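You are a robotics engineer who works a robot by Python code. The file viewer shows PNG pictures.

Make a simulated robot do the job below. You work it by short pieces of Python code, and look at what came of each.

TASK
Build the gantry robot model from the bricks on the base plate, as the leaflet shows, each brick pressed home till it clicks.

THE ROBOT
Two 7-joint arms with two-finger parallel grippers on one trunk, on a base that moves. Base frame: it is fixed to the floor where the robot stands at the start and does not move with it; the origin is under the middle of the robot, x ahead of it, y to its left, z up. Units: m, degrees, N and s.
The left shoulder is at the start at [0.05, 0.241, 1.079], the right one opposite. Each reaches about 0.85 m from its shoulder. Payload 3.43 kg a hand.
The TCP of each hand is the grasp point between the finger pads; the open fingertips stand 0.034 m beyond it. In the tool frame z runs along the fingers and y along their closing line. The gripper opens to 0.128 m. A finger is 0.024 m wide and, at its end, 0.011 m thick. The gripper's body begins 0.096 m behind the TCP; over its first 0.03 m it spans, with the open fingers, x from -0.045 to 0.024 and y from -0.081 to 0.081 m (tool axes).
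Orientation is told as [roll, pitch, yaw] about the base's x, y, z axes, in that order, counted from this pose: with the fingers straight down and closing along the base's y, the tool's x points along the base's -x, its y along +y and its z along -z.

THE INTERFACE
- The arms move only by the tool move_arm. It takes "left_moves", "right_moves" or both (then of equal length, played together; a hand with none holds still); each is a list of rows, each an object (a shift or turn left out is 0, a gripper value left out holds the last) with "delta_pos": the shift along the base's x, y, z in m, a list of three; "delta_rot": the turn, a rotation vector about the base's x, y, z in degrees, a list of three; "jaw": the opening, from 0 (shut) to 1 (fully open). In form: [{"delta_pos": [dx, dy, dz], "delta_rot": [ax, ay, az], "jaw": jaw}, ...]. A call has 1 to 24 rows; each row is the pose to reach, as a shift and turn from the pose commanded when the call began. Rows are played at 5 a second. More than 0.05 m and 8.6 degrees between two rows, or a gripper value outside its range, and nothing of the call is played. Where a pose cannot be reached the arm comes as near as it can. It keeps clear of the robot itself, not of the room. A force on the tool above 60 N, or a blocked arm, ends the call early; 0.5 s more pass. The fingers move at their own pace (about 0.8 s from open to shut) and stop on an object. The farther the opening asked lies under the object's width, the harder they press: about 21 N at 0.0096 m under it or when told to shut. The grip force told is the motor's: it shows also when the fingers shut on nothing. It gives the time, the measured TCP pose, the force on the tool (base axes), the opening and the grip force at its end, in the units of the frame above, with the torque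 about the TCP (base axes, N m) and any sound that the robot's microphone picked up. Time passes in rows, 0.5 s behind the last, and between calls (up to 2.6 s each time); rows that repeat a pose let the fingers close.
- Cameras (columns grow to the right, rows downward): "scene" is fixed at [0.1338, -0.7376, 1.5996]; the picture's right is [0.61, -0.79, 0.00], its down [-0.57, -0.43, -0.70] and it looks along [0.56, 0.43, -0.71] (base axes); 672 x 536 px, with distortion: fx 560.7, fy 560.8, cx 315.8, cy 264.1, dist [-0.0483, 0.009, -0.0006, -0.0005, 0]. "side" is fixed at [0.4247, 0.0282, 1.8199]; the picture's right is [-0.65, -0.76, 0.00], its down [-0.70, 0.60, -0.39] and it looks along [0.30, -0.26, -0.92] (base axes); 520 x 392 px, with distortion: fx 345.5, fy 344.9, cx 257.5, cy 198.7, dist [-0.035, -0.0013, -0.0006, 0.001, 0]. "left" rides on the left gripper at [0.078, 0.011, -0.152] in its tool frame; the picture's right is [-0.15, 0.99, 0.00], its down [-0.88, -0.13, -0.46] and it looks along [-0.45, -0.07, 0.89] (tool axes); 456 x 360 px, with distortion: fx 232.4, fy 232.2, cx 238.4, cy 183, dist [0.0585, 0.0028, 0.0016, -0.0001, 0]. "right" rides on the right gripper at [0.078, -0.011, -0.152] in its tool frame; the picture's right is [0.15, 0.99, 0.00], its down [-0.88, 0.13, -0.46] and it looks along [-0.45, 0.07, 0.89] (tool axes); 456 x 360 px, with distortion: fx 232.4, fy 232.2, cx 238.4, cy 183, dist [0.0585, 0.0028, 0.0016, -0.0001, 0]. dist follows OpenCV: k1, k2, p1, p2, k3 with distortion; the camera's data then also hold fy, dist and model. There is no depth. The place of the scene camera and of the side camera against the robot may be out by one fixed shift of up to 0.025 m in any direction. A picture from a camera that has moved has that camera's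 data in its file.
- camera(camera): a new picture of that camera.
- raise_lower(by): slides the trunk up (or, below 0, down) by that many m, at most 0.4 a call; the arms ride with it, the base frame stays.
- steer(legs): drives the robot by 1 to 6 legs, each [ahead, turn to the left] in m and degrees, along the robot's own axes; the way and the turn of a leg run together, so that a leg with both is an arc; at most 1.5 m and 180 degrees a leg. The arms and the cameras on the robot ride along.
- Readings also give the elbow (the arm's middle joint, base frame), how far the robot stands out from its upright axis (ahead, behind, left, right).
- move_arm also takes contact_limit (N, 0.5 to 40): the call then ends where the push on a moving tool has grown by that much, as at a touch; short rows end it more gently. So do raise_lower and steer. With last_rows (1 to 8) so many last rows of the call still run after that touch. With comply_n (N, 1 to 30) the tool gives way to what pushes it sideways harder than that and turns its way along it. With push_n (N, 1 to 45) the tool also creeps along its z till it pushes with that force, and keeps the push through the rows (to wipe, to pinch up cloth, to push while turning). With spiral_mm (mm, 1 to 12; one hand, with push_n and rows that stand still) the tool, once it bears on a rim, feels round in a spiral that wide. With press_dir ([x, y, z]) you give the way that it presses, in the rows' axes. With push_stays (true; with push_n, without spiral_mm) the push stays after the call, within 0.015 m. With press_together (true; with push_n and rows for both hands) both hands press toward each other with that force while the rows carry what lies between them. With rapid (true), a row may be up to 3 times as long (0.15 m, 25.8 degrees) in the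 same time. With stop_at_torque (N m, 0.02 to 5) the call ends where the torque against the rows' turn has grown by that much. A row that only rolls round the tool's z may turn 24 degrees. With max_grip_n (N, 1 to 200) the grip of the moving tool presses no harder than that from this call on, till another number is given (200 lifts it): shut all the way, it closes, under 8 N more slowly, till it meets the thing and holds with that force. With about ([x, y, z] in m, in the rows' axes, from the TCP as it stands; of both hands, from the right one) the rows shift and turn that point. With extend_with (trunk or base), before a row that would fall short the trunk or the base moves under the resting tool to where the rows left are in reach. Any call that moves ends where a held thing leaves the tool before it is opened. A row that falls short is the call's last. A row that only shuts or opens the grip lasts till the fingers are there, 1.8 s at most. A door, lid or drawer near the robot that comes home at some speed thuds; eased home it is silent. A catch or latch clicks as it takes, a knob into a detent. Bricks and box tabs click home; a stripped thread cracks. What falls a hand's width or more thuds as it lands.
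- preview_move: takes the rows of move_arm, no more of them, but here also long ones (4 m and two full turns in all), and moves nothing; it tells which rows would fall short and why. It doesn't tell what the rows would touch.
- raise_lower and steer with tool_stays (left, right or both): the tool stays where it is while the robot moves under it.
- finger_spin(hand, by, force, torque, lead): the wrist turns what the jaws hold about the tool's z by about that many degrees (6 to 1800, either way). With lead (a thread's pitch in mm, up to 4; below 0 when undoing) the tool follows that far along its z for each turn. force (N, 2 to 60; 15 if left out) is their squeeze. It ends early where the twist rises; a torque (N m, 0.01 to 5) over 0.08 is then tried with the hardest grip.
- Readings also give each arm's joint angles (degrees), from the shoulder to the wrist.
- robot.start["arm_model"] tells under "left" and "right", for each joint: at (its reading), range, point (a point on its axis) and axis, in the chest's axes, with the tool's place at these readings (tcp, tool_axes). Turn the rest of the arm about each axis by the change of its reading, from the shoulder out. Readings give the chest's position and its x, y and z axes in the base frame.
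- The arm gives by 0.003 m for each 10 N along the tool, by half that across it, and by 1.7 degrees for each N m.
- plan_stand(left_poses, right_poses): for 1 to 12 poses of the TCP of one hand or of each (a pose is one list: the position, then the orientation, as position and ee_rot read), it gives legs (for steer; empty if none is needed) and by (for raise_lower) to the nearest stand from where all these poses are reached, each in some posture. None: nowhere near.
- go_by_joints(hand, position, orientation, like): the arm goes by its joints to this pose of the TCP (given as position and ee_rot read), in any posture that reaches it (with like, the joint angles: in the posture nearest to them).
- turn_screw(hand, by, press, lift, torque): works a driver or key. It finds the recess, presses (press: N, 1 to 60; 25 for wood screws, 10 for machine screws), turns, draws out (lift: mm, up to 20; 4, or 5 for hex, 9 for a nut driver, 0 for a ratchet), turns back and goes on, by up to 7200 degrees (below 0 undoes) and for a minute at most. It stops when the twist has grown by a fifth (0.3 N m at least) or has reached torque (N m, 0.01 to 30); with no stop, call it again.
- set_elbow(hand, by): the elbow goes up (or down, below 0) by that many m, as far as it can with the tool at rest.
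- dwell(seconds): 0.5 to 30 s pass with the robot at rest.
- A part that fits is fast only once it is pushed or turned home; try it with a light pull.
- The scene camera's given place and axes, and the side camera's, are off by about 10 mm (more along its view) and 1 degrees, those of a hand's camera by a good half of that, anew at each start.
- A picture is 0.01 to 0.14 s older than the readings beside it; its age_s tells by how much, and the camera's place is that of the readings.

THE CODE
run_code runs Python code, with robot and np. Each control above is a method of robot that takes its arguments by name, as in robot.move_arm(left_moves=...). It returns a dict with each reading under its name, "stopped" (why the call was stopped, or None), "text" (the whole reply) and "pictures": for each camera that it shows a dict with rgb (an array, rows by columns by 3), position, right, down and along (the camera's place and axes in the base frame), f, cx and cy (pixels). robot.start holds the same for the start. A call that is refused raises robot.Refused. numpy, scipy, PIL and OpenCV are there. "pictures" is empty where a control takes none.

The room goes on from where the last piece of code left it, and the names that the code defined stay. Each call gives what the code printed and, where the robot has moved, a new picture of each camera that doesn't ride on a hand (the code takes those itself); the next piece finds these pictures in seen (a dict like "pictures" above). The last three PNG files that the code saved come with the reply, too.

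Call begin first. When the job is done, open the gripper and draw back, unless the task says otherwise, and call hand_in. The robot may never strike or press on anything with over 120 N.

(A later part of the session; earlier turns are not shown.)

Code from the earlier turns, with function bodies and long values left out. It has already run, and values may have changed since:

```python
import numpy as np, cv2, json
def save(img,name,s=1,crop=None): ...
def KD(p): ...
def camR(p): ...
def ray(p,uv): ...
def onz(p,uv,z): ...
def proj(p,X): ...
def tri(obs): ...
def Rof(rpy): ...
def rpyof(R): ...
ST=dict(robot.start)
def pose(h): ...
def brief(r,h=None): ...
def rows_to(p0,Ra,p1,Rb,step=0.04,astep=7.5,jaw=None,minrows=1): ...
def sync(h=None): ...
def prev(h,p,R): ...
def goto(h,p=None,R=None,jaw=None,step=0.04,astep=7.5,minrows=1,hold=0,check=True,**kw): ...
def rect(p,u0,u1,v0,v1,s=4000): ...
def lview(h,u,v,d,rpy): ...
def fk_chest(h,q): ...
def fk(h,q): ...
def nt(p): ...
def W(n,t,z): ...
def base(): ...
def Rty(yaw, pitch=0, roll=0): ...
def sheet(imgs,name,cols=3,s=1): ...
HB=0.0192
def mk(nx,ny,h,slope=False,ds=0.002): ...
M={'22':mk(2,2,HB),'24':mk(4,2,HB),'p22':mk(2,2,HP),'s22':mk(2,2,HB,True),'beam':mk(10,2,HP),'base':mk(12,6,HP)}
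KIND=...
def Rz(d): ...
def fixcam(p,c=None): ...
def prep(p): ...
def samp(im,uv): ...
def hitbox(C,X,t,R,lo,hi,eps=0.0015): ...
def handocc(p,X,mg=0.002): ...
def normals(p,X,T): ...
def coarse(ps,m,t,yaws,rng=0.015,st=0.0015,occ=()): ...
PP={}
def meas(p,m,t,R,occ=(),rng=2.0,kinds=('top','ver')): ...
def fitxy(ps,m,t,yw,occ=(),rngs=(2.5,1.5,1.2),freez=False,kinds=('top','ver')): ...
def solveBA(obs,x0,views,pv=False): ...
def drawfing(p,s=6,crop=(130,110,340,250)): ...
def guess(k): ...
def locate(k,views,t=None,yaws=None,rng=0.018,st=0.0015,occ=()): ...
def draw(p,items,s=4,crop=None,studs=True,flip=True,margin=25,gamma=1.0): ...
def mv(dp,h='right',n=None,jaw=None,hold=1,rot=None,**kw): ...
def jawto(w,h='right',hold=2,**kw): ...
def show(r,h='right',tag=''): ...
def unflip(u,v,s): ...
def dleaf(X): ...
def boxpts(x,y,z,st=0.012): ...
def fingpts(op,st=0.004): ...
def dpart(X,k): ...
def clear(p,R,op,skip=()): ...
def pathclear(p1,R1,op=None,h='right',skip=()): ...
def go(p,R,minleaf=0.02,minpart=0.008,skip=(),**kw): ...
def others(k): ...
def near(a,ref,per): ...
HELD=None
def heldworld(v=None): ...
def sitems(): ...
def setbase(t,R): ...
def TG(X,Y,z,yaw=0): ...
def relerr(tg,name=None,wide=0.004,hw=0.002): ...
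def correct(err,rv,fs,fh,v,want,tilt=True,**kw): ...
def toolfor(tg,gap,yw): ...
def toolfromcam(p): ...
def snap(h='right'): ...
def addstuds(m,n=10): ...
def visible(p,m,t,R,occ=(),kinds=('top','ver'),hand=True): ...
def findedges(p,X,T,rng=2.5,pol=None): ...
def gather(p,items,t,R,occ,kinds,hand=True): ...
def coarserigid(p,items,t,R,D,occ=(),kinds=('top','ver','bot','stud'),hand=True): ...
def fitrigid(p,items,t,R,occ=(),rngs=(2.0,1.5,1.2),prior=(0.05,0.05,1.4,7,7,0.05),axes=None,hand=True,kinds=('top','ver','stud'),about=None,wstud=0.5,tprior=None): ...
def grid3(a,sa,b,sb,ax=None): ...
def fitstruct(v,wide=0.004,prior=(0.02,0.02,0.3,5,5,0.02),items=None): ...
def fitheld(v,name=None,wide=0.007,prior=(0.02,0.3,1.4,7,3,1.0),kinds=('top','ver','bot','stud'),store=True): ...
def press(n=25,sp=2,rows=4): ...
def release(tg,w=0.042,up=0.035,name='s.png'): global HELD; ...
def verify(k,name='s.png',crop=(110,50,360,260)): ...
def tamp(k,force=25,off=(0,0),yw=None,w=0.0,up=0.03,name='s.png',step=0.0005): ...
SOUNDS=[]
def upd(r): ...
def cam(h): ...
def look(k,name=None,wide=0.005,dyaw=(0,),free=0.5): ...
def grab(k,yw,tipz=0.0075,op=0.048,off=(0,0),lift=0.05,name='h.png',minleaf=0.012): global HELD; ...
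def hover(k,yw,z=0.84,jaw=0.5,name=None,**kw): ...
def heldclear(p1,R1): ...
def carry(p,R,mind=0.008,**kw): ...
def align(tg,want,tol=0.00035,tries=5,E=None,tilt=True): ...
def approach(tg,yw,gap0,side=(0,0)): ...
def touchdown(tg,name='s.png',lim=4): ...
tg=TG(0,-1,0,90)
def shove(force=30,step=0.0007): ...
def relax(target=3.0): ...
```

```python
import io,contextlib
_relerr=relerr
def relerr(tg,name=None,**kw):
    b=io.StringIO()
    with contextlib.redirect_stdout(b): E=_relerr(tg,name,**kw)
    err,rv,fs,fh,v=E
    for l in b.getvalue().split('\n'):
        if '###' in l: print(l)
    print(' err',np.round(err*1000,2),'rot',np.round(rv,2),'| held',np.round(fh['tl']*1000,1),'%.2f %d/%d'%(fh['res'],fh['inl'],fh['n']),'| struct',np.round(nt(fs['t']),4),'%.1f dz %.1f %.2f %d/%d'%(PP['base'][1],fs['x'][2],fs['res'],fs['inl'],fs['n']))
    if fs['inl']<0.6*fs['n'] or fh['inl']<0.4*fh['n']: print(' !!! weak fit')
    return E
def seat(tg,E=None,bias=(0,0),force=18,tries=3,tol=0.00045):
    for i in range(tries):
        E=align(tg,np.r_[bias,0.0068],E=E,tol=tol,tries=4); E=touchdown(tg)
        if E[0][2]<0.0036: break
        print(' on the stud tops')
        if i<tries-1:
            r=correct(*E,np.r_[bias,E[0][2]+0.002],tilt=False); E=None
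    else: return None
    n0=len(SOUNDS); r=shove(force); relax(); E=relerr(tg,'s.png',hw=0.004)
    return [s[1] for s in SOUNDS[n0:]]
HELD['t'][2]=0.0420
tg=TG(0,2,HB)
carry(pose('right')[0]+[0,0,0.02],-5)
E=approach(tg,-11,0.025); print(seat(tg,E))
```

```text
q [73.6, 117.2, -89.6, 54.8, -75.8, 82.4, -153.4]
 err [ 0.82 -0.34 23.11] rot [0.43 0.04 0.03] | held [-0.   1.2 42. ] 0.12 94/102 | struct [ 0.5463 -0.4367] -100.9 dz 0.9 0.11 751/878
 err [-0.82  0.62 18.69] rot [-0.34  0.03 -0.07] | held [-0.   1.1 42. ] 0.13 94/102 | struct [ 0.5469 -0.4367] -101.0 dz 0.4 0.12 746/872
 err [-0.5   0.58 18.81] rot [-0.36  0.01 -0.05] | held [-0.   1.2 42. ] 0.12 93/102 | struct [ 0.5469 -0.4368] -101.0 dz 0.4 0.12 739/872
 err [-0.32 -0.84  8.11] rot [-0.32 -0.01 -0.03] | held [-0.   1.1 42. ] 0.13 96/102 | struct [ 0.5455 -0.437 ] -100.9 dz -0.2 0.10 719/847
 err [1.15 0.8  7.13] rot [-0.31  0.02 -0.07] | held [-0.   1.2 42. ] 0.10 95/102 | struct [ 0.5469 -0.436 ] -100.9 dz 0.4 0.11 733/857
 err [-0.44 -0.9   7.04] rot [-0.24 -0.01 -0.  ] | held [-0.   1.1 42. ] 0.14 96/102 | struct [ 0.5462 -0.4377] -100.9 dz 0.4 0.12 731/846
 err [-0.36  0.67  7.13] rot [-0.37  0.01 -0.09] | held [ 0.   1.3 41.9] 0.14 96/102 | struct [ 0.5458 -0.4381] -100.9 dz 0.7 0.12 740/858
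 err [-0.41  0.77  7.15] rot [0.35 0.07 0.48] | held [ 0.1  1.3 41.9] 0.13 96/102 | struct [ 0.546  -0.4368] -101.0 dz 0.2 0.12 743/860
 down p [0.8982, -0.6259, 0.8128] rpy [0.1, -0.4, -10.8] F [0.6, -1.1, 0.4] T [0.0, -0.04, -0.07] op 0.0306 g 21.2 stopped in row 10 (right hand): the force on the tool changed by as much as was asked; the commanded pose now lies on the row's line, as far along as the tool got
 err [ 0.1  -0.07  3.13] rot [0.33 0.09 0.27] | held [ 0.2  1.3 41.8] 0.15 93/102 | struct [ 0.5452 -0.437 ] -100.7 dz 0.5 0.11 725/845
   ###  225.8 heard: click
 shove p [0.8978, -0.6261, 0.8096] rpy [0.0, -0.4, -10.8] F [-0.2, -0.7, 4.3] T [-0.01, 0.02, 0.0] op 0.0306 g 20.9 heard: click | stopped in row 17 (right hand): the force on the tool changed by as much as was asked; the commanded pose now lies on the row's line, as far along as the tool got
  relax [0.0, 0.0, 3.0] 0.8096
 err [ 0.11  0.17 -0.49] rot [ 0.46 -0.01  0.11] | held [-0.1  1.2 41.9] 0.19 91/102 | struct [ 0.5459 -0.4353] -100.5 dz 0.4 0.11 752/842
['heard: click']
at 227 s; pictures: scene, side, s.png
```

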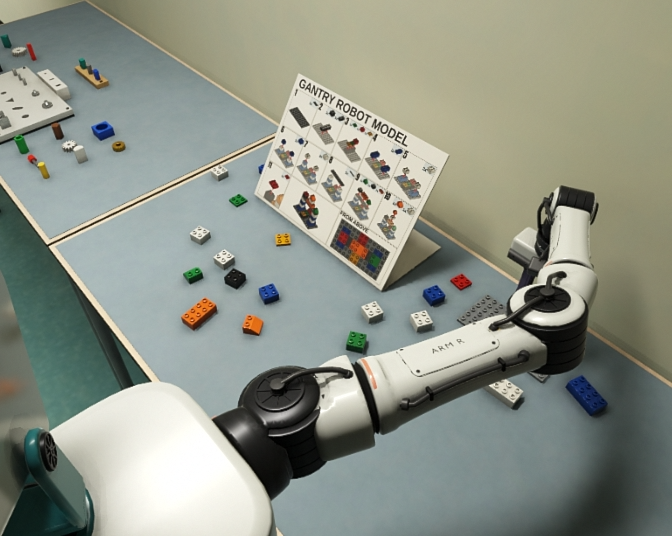

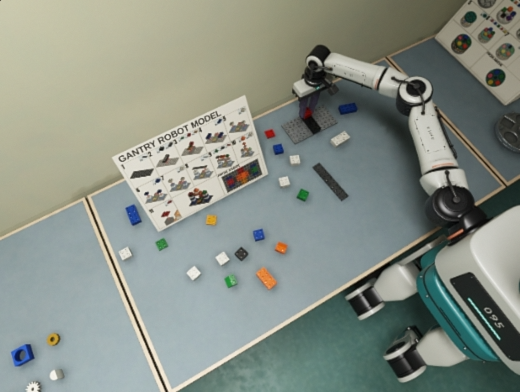

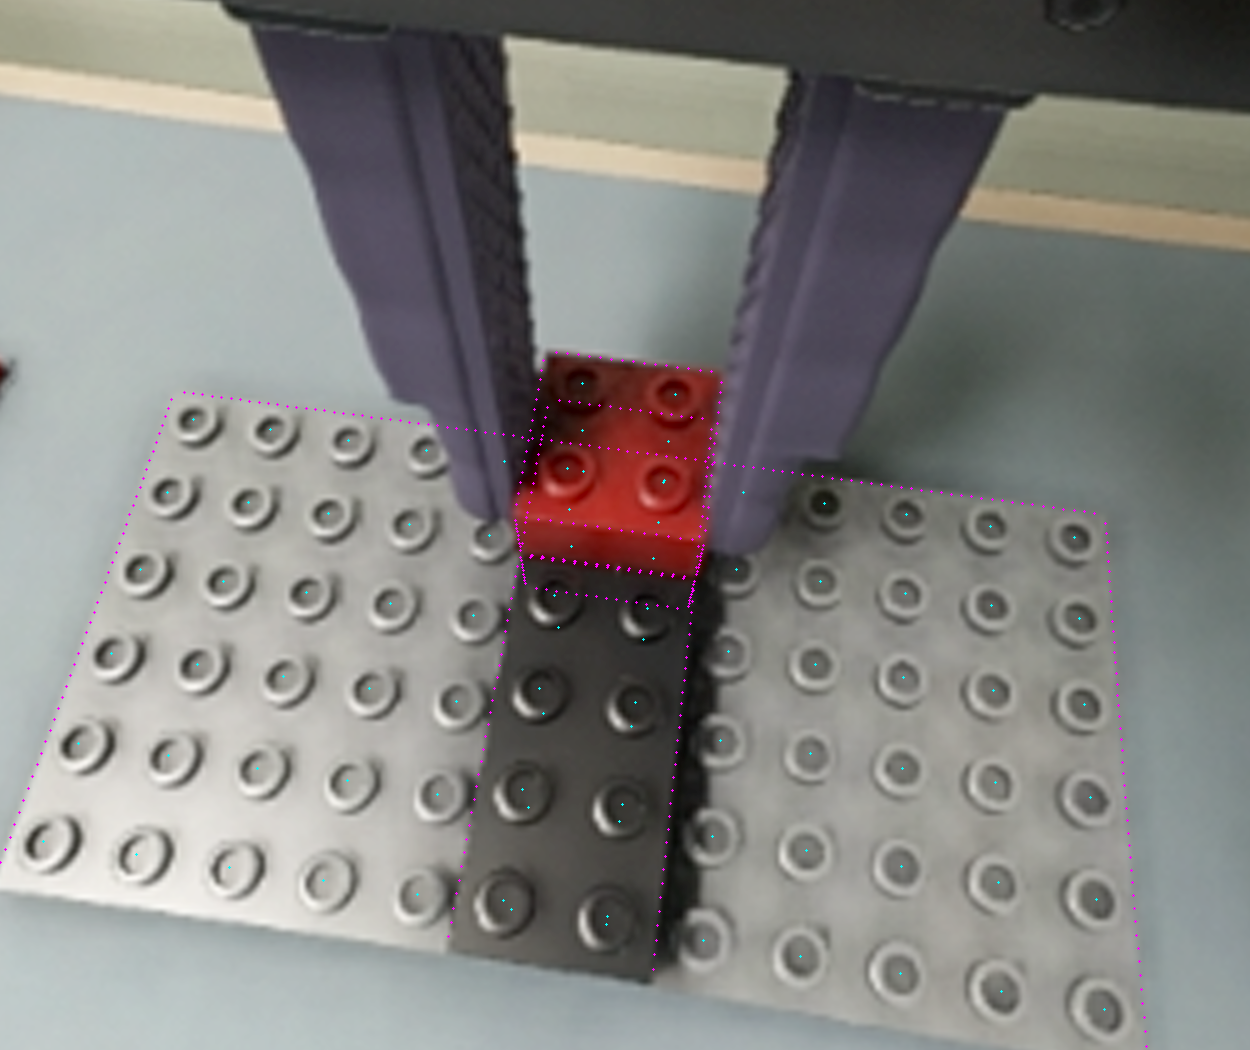

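```python
v=release(tg)
def align(tg,want,tol=0.0005,tries=5,E=None,tilt=True):
    want=np.array(want,float)
    for i in range(tries+1):
        if E is None: E=relerr(tg)
        e=E[0]-want
        if (abs(e[:2]).max()<tol and abs(e[2])<0.0012 and abs(E[1][2])<0.5) or i==tries: return E
        w=want.copy(); w[:2]+=np.where(abs(e[:2])<0.0015,0.4*e[:2],0)
        rv=E[1]*np.where(abs(E[1])<0.6,0.5,1)
        r=correct(E[0],rv,*E[2:],w,tilt=tilt and abs(E[1][:2]).max()>0.45,contact_limit=3.5)
        if r['stopped']: show(r,tag=' ALIGN TOUCH'); return relerr(tg)
        E=None
NB=-0.226
def drive(tt):
    n,t,h=base(); d=tt-t
    want=90-np.degrees(np.arcsin(np.clip((NB-n)/d,-0.06,0.06)))
    if abs(want-h)>0.7: upd(robot.steer(legs=[[0,want-h]])); n,t,h=base(); d=tt-t
    assert n+d*np.cos(np.radians(h))<NB+0.012,(n,t,h)
    r=upd(robot.steer(legs=[[d,0]])); n,t,h=base()
    if r['stopped']: print('DRIVE STOP',r['stopped'])
    print(' base',np.round(base(),3))
def tuck(z=0.90,yw=20,fn=None):
    n,t,h=base(); (fn or go)(W(0.24,t+0.30,z),yw)
go(W(0.50,-0.42,0.90),-11); go(W(0.36,-0.38,0.90),0); tuck()
drive(-0.16)
hover('greenP',30,name='s.png',wide=0.008,dyaw=(-3,0,3));
```

```text
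open p [0.8973, -0.6258, 0.8081] rpy [0.1, -0.4, -10.7] F [0.0, 0.5, -0.2] T [-0.01, 0.01, 0.01] op 0.0415 g 0.0 
 up p [0.8973, -0.6263, 0.842] rpy [0.1, -0.4, -10.7] F [-0.1, -0.3, 0.2] T [0.0, -0.02, 0.0] op 0.0415 g 0.0 
 struct [ 0.5469 -0.4374] yaw -100.54 dz 1.16 tilt -0.02 -0.09 res 0.13 inl 885/1011 sig [0.13 0.08 0.32 0.13 0.17 0.1 ]
 seat red22 dx dy dz [ 0.01 -0.26  0.03] rot [ 0.   -0.    0.05] res 0.13 inl 114/118
 base [-0.229 -0.16  90.3  ]
 q [54.9, 84.6, -49.1, 77.5, -94.3, 95.4, -101.3] elbow [ 0.321 -0.066] 1.0515
 look greenP [0.3886 0.2335] 80.39 dz 0.12 res 0.12 inl 104/104
at 237 s; pictures: scene, side, s.png
```

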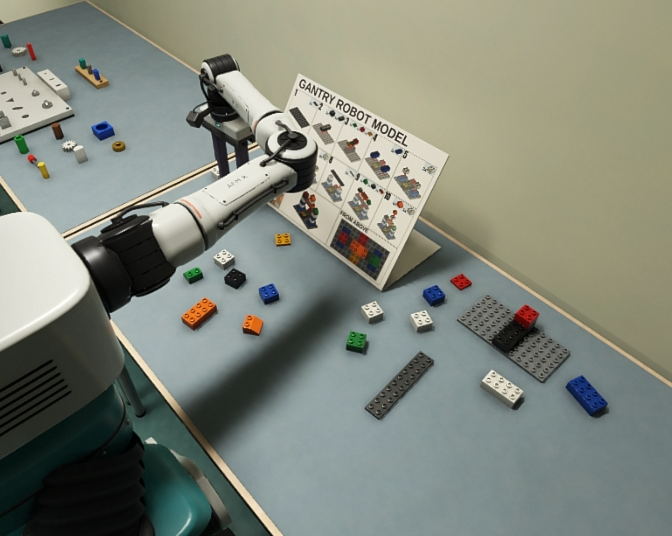

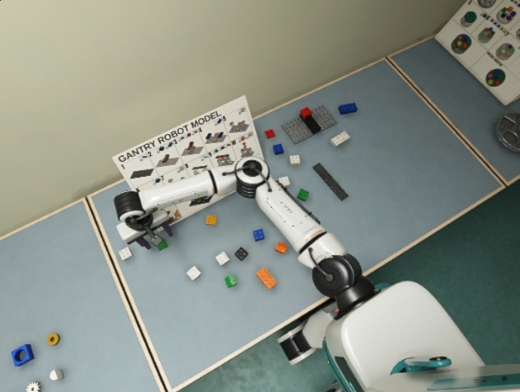

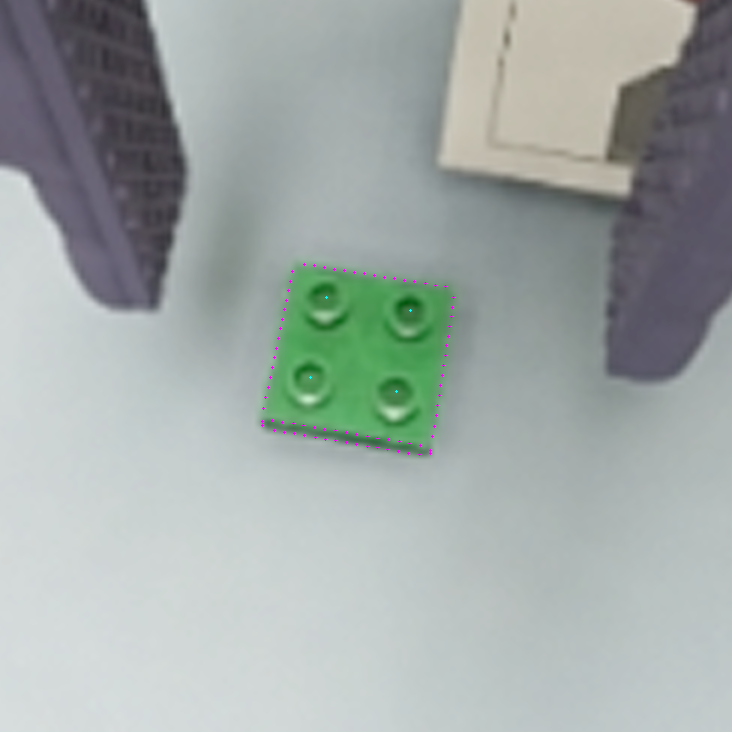

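```python
go(W(0.40,0.27,0.88),-10); va=snap(); print(ST['right_joint angles'])
try:
    go(W(0.45,0.29,0.87),Rty(10,-15)); vb=snap(); print(ST['right_joint angles'])
except RuntimeError as e: print(e); vb=va
locate('whiteA',[va,vb],t=PP['whiteA'][0]); locate('blue24L',[va,vb],t=PP['blue24L'][0])
sheet([draw(fixcam(c),[(M[KIND[k]],PP[k][0],Rz(PP[k][1])) for k in('whiteA','blue24L','greenP')],s=2) for c in(va,vb)],'s.png',2)
go(W(0.39,0.24,0.87),-10)
hover('greenP',-10,z=0.83); f=grab('greenP',-10,tipz=0.001)
```

```text
[67.6, 72.8, -45.9, 62.3, -106.8, 106.5, -106.9]
[65.5, 74.5, -49.4, 65.2, -115.7, 93.7, -125.5]
whiteA [0.8888 0.1742 0.7412] [0.4124 0.345 ] 80.2 (0.15644941763864467, 128, 144) 7.5
blue24L [0.9861 0.083  0.7412] [0.5257 0.2746] 165.99 (0.11716956470763298, 114, 114) 8.2
 q [54.0, 83.6, -48.8, 75.9, -94.5, 94.5, -100.4] elbow [ 0.32  -0.061] 1.0505
 look greenP [0.3882 0.2341] 80.01 dz 0.09 res 0.11 inl 104/104
 clearance {'leaf': np.float64(0.0361), 'part': ('whiteA', np.float64(0.0519)), 'wall': np.float64(0.2449)}
 look greenP [0.3886 0.2331] 80.45 dz 0.12 res 0.13 inl 103/104
 look greenP [0.3884 0.2343] 80.36 dz 0.39 res 0.13 inl 104/104
 touch p [0.8443, 0.0689, 0.7756] rpy [0.3, 0.1, -9.5] F [-0.1, -0.7, 0.0] T [0.0, -0.02, -0.03] op 0.0474 g 0.1 stopped in row 9 (right hand): the force on the tool changed by as much as was asked; the commanded pose now lies on the row's line, as far along as the tool got
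 look greenP [0.3883 0.2337] 80.32 dz 0.29 res 0.10 inl 104/104
 grip p [0.8428, 0.0677, 0.7771] rpy [0.3, 0.1, -9.5] F [0.0, -0.6, -0.7] T [0.01, -0.03, -0.02] op 0.0308 g 21.0 
 lift p [0.8436, 0.0657, 0.8278] rpy [0.4, 0.2, -9.5] F [0.7, 0.1, 0.7] T [-0.01, -0.07, -0.03] op 0.0308 g 20.7 
 held mm [-0.12  1.2  35.2 ] rpy [-0.22 -0.   89.95] res 0.14 inl 85/88 sig [0.32 0.39 0.66 0.14 0.33 0.74]
 held mm [-0.15  1.21 35.26] rpy [-0.22 -0.   89.93] res 0.13 inl 85/88 sig [0.77 0.39 1.81 0.14 0.33 0.74]
at 251 s; pictures: scene, side, s.png, h.png
```

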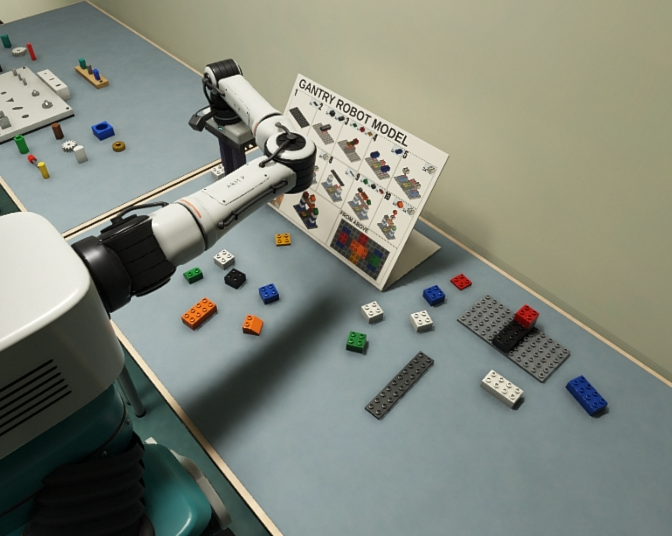

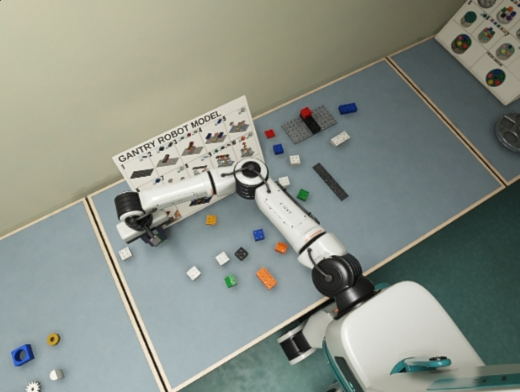

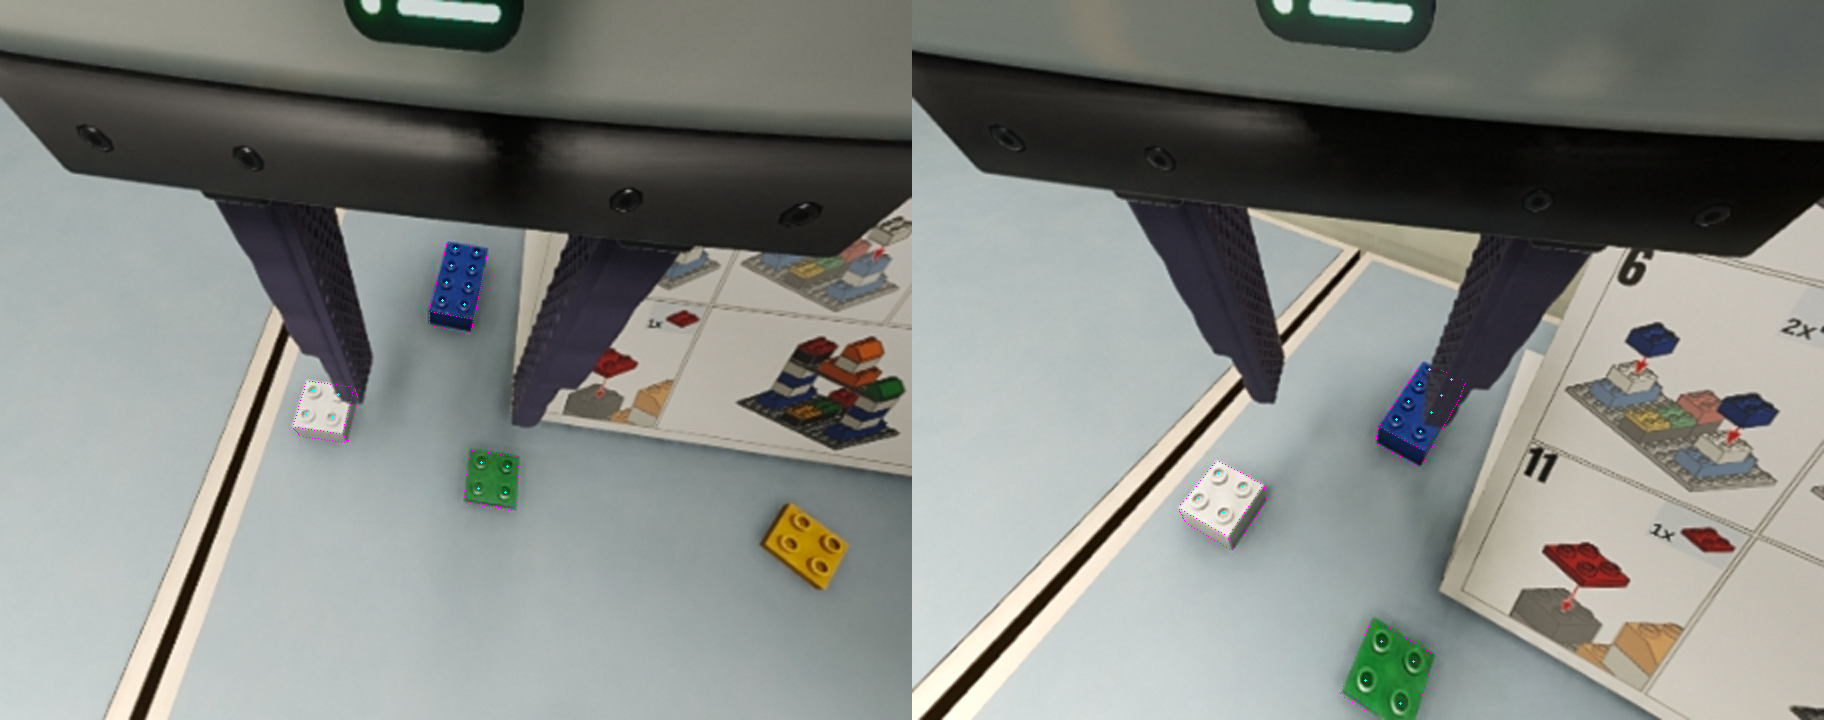

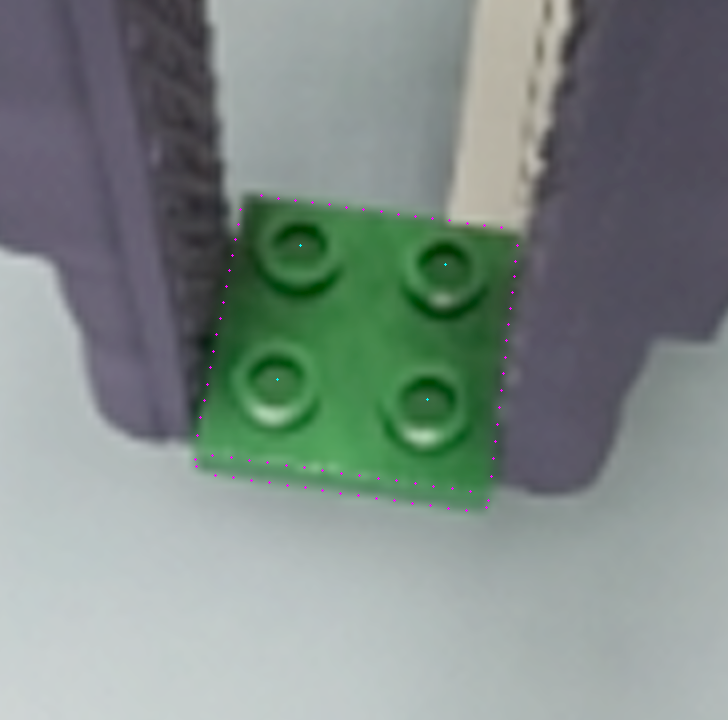

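```python
HELD['t'][2]=0.0354
def backhome(z=0.90,yw=0):
    tuck(z,20,carry)
    if abs(base()[1]+0.485)>0.03: drive(-0.485)
    carry(W(0.36,-0.38,z),yw); carry(W(0.44,-0.42,z),-11)
backhome()
tg=TG(0,0,HB)
E=approach(tg,-11,0.038,(0,-0.0025)); print(seat(tg,E,bias=(0,-0.0002)))
```

```text
base [-0.226 -0.483 90.3  ]
 q [68.1, 124.2, -88.2, 67.6, -72.4, 79.7, -148.4]
 err [-1.04 -0.86 36.67] rot [ 0.28 -0.07 -0.19] | held [-0.1  1.2 35.3] 0.14 77/88 | struct [ 0.546  -0.4372] -100.6 dz 1.3 0.12 626/704
 err [-0.77 -1.96 31.47] rot [ 0.15 -0.1  -0.14] | held [-0.1  1.2 35.3] 0.16 79/88 | struct [ 0.5453 -0.437 ] -100.6 dz 0.9 0.12 615/700
 err [-0.19 -1.91  7.  ] rot [ 0.29 -0.09 -0.16] | held [-0.   1.3 35.4] 0.16 75/88 | struct [ 0.5468 -0.4375] -100.6 dz 0.2 0.13 683/733
 err [-0.31 -0.44  6.92] rot [ 0.23 -0.09 -0.13] | held [-0.   1.3 35.4] 0.16 74/88 | struct [ 0.546  -0.4375] -100.6 dz 0.4 0.12 630/692
 down p [0.8654, -0.6206, 0.8053] rpy [-0.2, 0.0, -10.6] F [0.7, 0.2, 0.1] T [0.01, -0.03, -0.04] op 0.0308 g 20.5 stopped in row 13 (right hand): the force on the tool changed by as much as was asked; the commanded pose now lies on the row's line, as far along as the tool got
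 err [0.28 0.51 1.69] rot [ 0.13 -0.11 -0.06] | held [-0.1  1.1 35.4] 0.16 69/88 | struct [ 0.5454 -0.437 ] -100.6 dz -0.0 0.10 642/698
   ###  270.1 heard: click
 shove p [0.8655, -0.6208, 0.8005] rpy [-0.2, -0.1, -10.7] F [1.1, 0.1, 3.9] T [-0.01, 0.03, 0.03] op 0.0309 g 21.3 heard: click | stopped in row 18 (right hand): the force on the tool changed by as much as was asked; the commanded pose now lies on the row's line, as far along as the tool got
 err [ 0.04  0.56 -1.55] rot [ 0.28 -0.12 -0.06] | held [-0.1  1.2 35.4] 0.15 55/88 | struct [ 0.546  -0.4368] -100.5 dz 0.3 0.11 643/745
['heard: click']
at 270 s; pictures: scene, side, s.png
```

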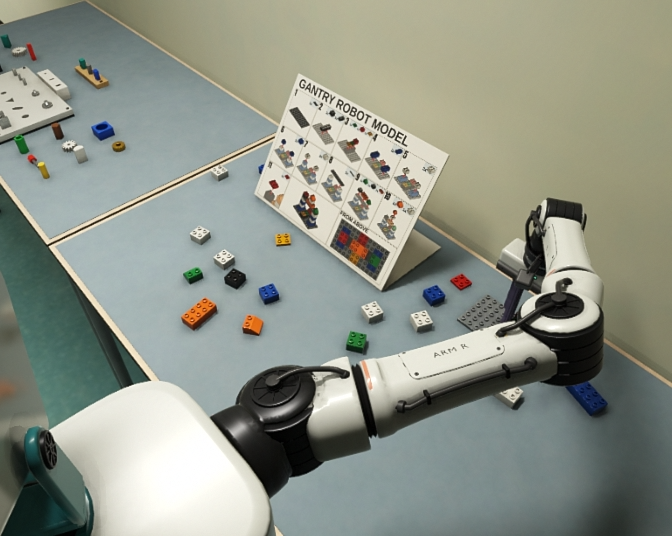

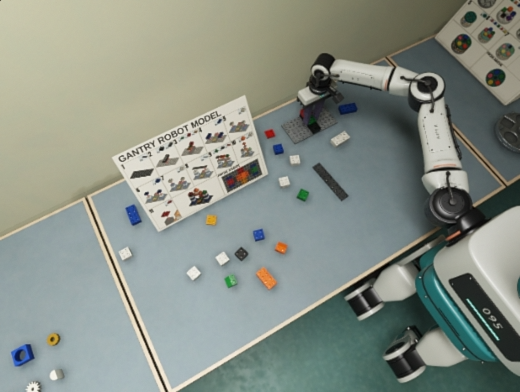

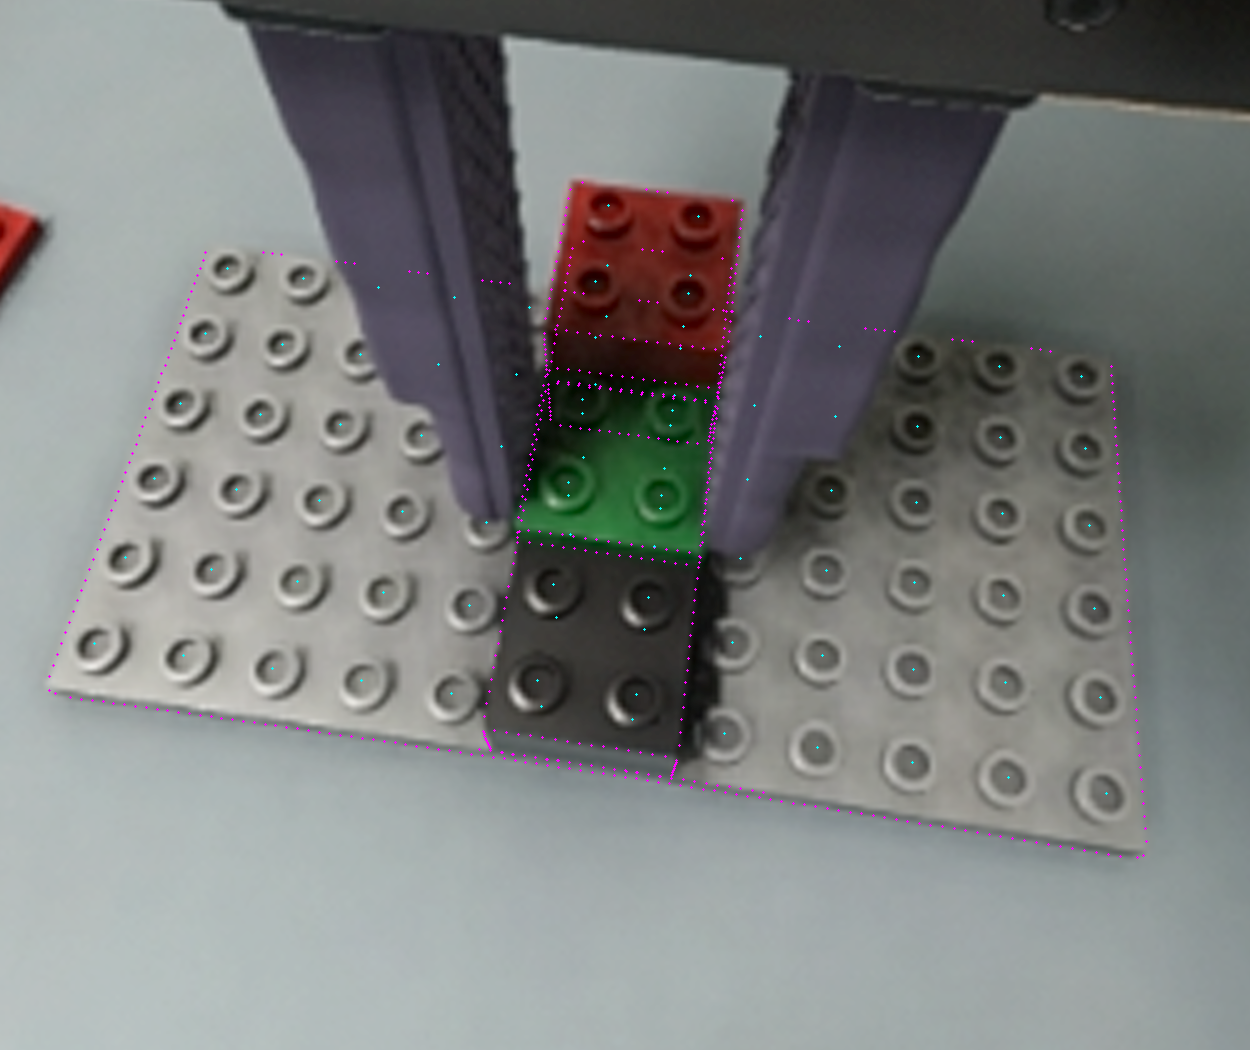

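```python
v=release(tg,up=0.045)
def leave(z=0.90):
    p=pose('right')[0]; go(np.r_[p[:2],max(z,p[2])],ST['right_ee_rot'][2]); go(W(0.36,-0.38,z),0)
leave(); tuck(); drive(-0.30)
hover('yellowP',10,z=0.84); f=grab('yellowP',ST['right_ee_rot'][2],tipz=0.001)
```

```text
open p [0.8656, -0.621, 0.8007] rpy [-0.2, -0.1, -10.6] F [-0.4, -0.1, 0.8] T [0.02, 0.0, -0.03] op 0.0423 g 0.0 
 up p [0.8673, -0.6207, 0.8441] rpy [0.1, 0.2, -10.7] F [0.1, 1.3, 0.1] T [-0.02, -0.02, -0.02] op 0.0423 g 0.1 
 struct [ 0.5469 -0.4379] yaw -100.60 dz 0.22 tilt 0.03 -0.09 res 0.13 inl 752/833 sig [0.18 0.09 0.38 0.14 0.18 0.12]
 seat greenP dx dy dz [ 0.11 -0.07  0.  ] rot [-0.   -0.   -0.16] res 0.13 inl 87/89
 base [-0.224 -0.304 89.8  ]
 q [46.0, 91.0, -44.5, 83.1, -89.4, 91.9, -153.3] elbow [ 0.325 -0.236] 1.0693
 look yellowP [0.3838 0.0552] 44.68 dz 0.03 res 0.08 inl 102/104
 clearance {'leaf': np.float64(0.0183), 'part': ('whiteC', np.float64(0.0774)), 'wall': np.float64(0.2027)}
 look yellowP [0.3824 0.0547] 44.67 dz 0.15 res 0.10 inl 104/104
 look yellowP [0.3828 0.0549] 44.51 dz 0.53 res 0.12 inl 103/104
 touch p [0.8034, -0.1053, 0.7755] rpy [0.0, 0.2, 44.8] F [-1.1, 0.1, -0.2] T [-0.01, 0.02, 0.0] op 0.0481 g 0.1 stopped in row 8 (right hand): the force on the tool changed by as much as was asked; the commanded pose now lies on the row's line, as far along as the tool got
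 look yellowP [0.3837 0.0557] 44.49 dz 0.69 res 0.14 inl 104/104
 grip p [0.8033, -0.107, 0.7769] rpy [-0.1, 0.2, 44.8] F [-0.5, -0.1, -0.7] T [-0.03, 0.01, 0.02] op 0.0312 g 21.3 
 lift p [0.8022, -0.1068, 0.8271] rpy [-0.1, 0.2, 44.7] F [-0.1, -0.1, 0.7] T [0.03, 0.0, 0.01] op 0.0312 g 21.4 
 held mm [-1.48  1.19 35.25] rpy [ 0.   -0.17 -0.34] res 0.12 inl 74/84 sig [0.33 0.71 0.67 0.14 0.33 0.73]
 held mm [-1.65  1.25 35.67] rpy [ 0.   -0.18 -0.31] res 0.11 inl 74/84 sig [0.85 0.58 1.96 0.14 0.33 0.73]
at 291 s; pictures: scene, side, s.png, h.png
```

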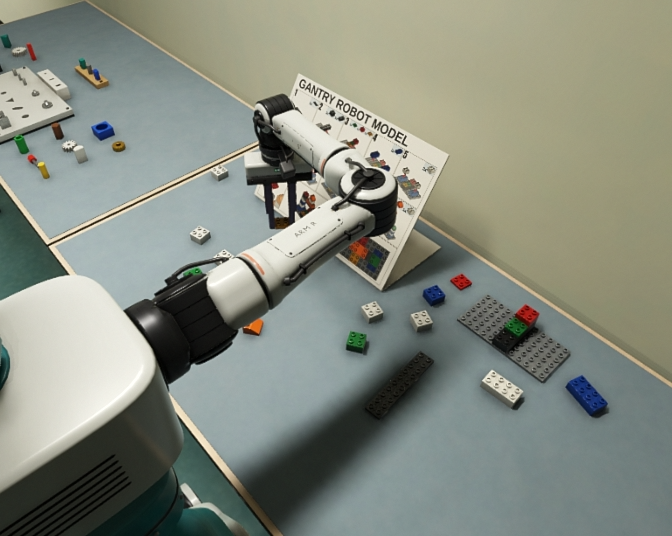

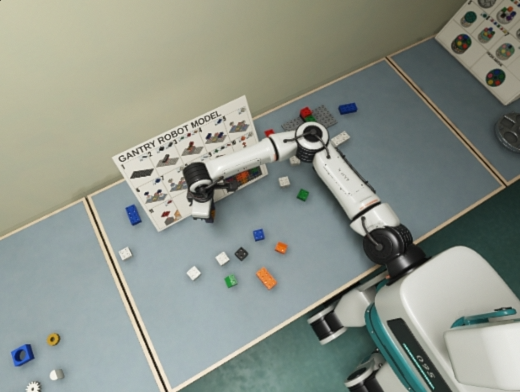

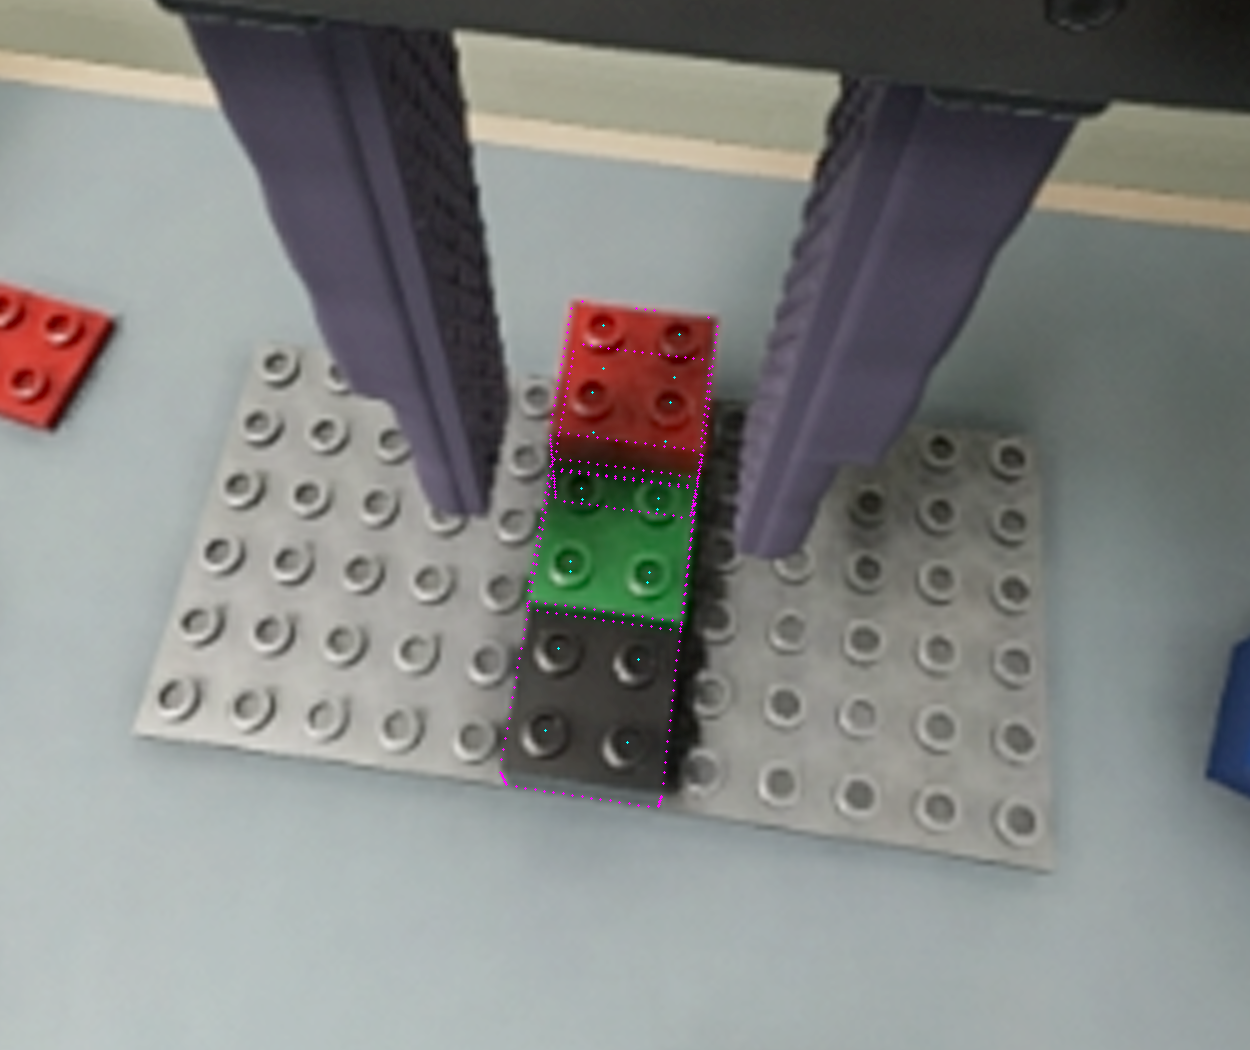

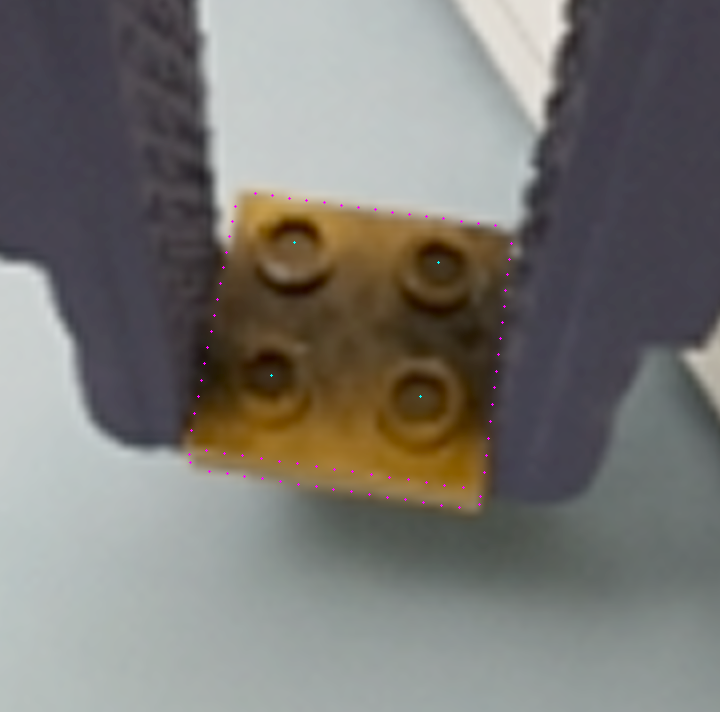

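```python
backhome()
tg=TG(0,-2,HB)
E=approach(tg,-11,0.028,(0,-0.002)); 
E=align(tg,[0,-0.0015,0.006],E=E,tol=0.0008,tries=1)
E=align(tg,[0,-0.0003,0.0058],E=E,tol=0.0005,tries=4); E=touchdown(tg)
```

```text
base [-0.222 -0.481 89.9  ]
 q [65.3, 128.8, -89.6, 78.3, -70.3, 75.2, -143.9]
 err [-2.81 -0.79 25.48] rot [-0.21 -0.05 -0.48] | held [-1.4  1.3 35.1] 0.14 75/85 | struct [ 0.5467 -0.4376] -100.4 dz 0.4 0.14 535/603
 err [ 1.45 -2.12 23.28] rot [-0.16 -0.05 -0.5 ] | held [-1.4  1.3 35. ] 0.16 75/85 | struct [ 0.5463 -0.437 ] -100.4 dz 1.4 0.13 521/585
 err [ 1.27 -2.18 22.12] rot [-0.09  0.02  0.09] | held [-1.3  1.3 35. ] 0.14 74/85 | struct [ 0.5471 -0.438 ] -100.4 dz 0.6 0.13 531/583
 err [ 0.45 -2.15 22.09] rot [-0.14  0.02  0.11] | held [-1.3  1.3 35. ] 0.16 76/85 | struct [ 0.546  -0.4369] -100.4 dz 1.0 0.13 530/585
 err [ 0.6  -1.88  7.8 ] rot [-0.11  0.03  0.08] | held [-1.5  1.3 35.1] 0.14 74/84 | struct [ 0.5469 -0.4367] -100.5 dz 0.8 0.13 476/540
 err [-0.6  -2.24  6.25] rot [-0.11 -0.03  0.07] | held [-1.4  1.3 35.1] 0.12 74/85 | struct [ 0.5463 -0.4375] -100.5 dz 0.6 0.14 489/541
 err [ 0.99 -0.6   6.26] rot [-0.08 -0.07 -0.02] | held [-1.4  1.3 35. ] 0.15 73/84 | struct [ 0.5462 -0.438 ] -100.5 dz 1.5 0.12 503/560
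 err [ 0.27 -0.02  6.3 ] rot [-0.12  0.    0.05] | held [-1.4  1.3 35. ] 0.17 75/84 | struct [ 0.5471 -0.4365] -100.5 dz 1.0 0.12 513/566
 down p [0.8347, -0.614, 0.8058] rpy [0.0, 0.2, -10.2] F [-0.5, -0.1, -0.1] T [-0.03, 0.0, 0.0] op 0.0311 g 20.7 stopped in row 8 (right hand): the force on the tool changed by as much as was asked; the commanded pose now lies on the row's line, as far along as the tool got
 err [-0.91  0.35  3.04] rot [-0.23 -0.04  0.01] | held [-1.4  1.3 35.1] 0.13 75/84 | struct [ 0.5476 -0.4373] -100.4 dz 1.1 0.14 525/566
at 309 s; pictures: scene, side, s.png
```

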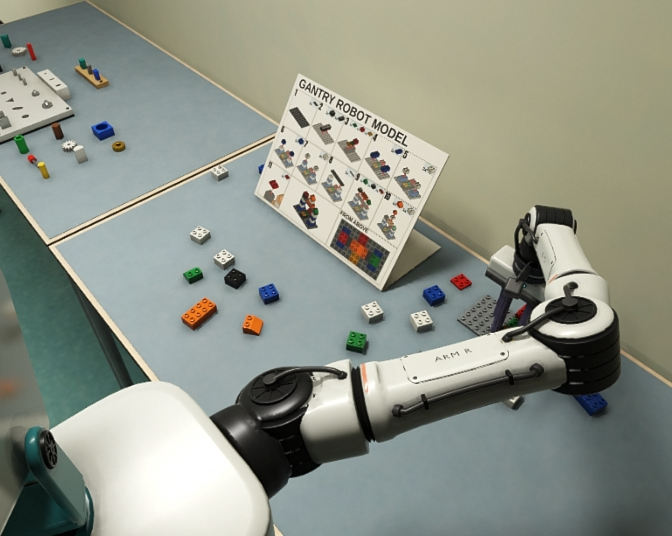

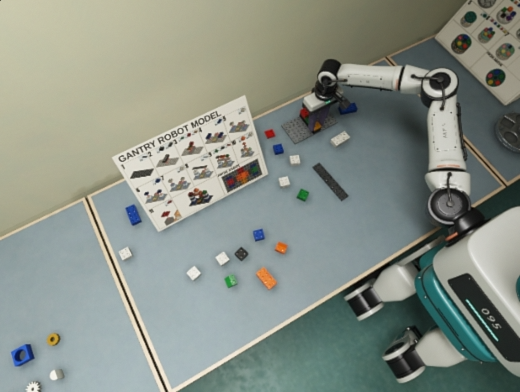

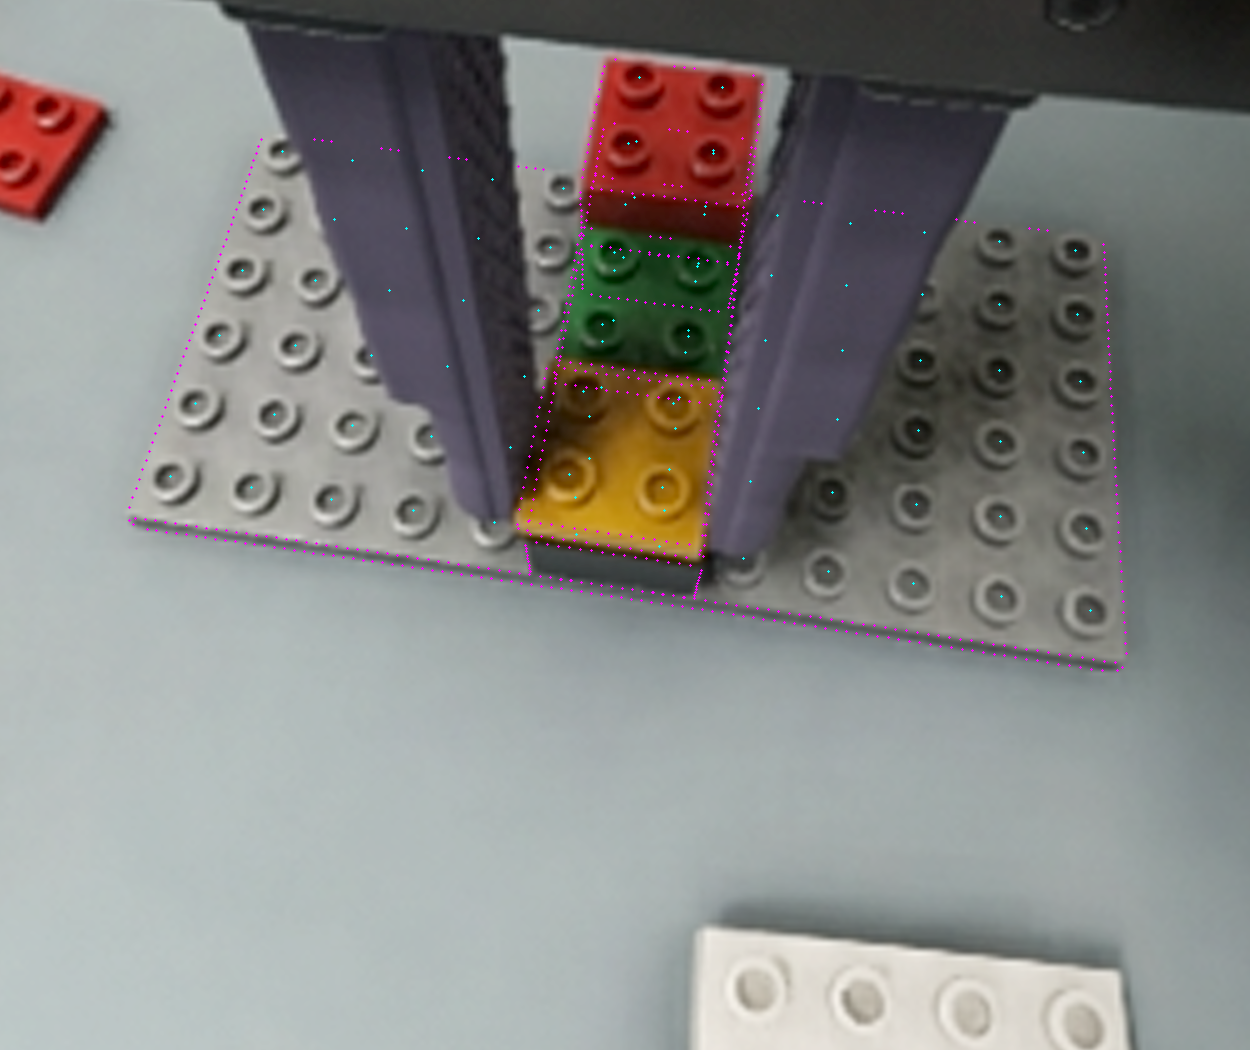

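```python
r=correct(*E,[-0.0002,0.0002,E[0][2]+0.0008],tilt=False); E=relerr(tg); E=touchdown(tg)
```

```text
err [0.71 0.34 4.31] rot [-0.14  0.02  0.01] | held [-1.4  1.3 35.1] 0.14 74/84 | struct [ 0.5472 -0.4369] -100.4 dz 1.9 0.13 511/561
 down p [0.8346, -0.6159, 0.8055] rpy [0.0, 0.2, -10.1] F [-0.1, -0.1, -0.1] T [-0.03, -0.03, -0.01] op 0.0311 g 21.4 stopped in row 6 (right hand): the force on the tool changed by as much as was asked; the commanded pose now lies on the row's line, as far along as the tool got
 err [1.54 0.8  2.86] rot [-0.21 -0.02  0.03] | held [-1.4  1.3 35. ] 0.16 74/84 | struct [ 0.5472 -0.4361] -100.5 dz 0.4 0.13 518/557
at 312 s; pictures: scene, side, s.png
```

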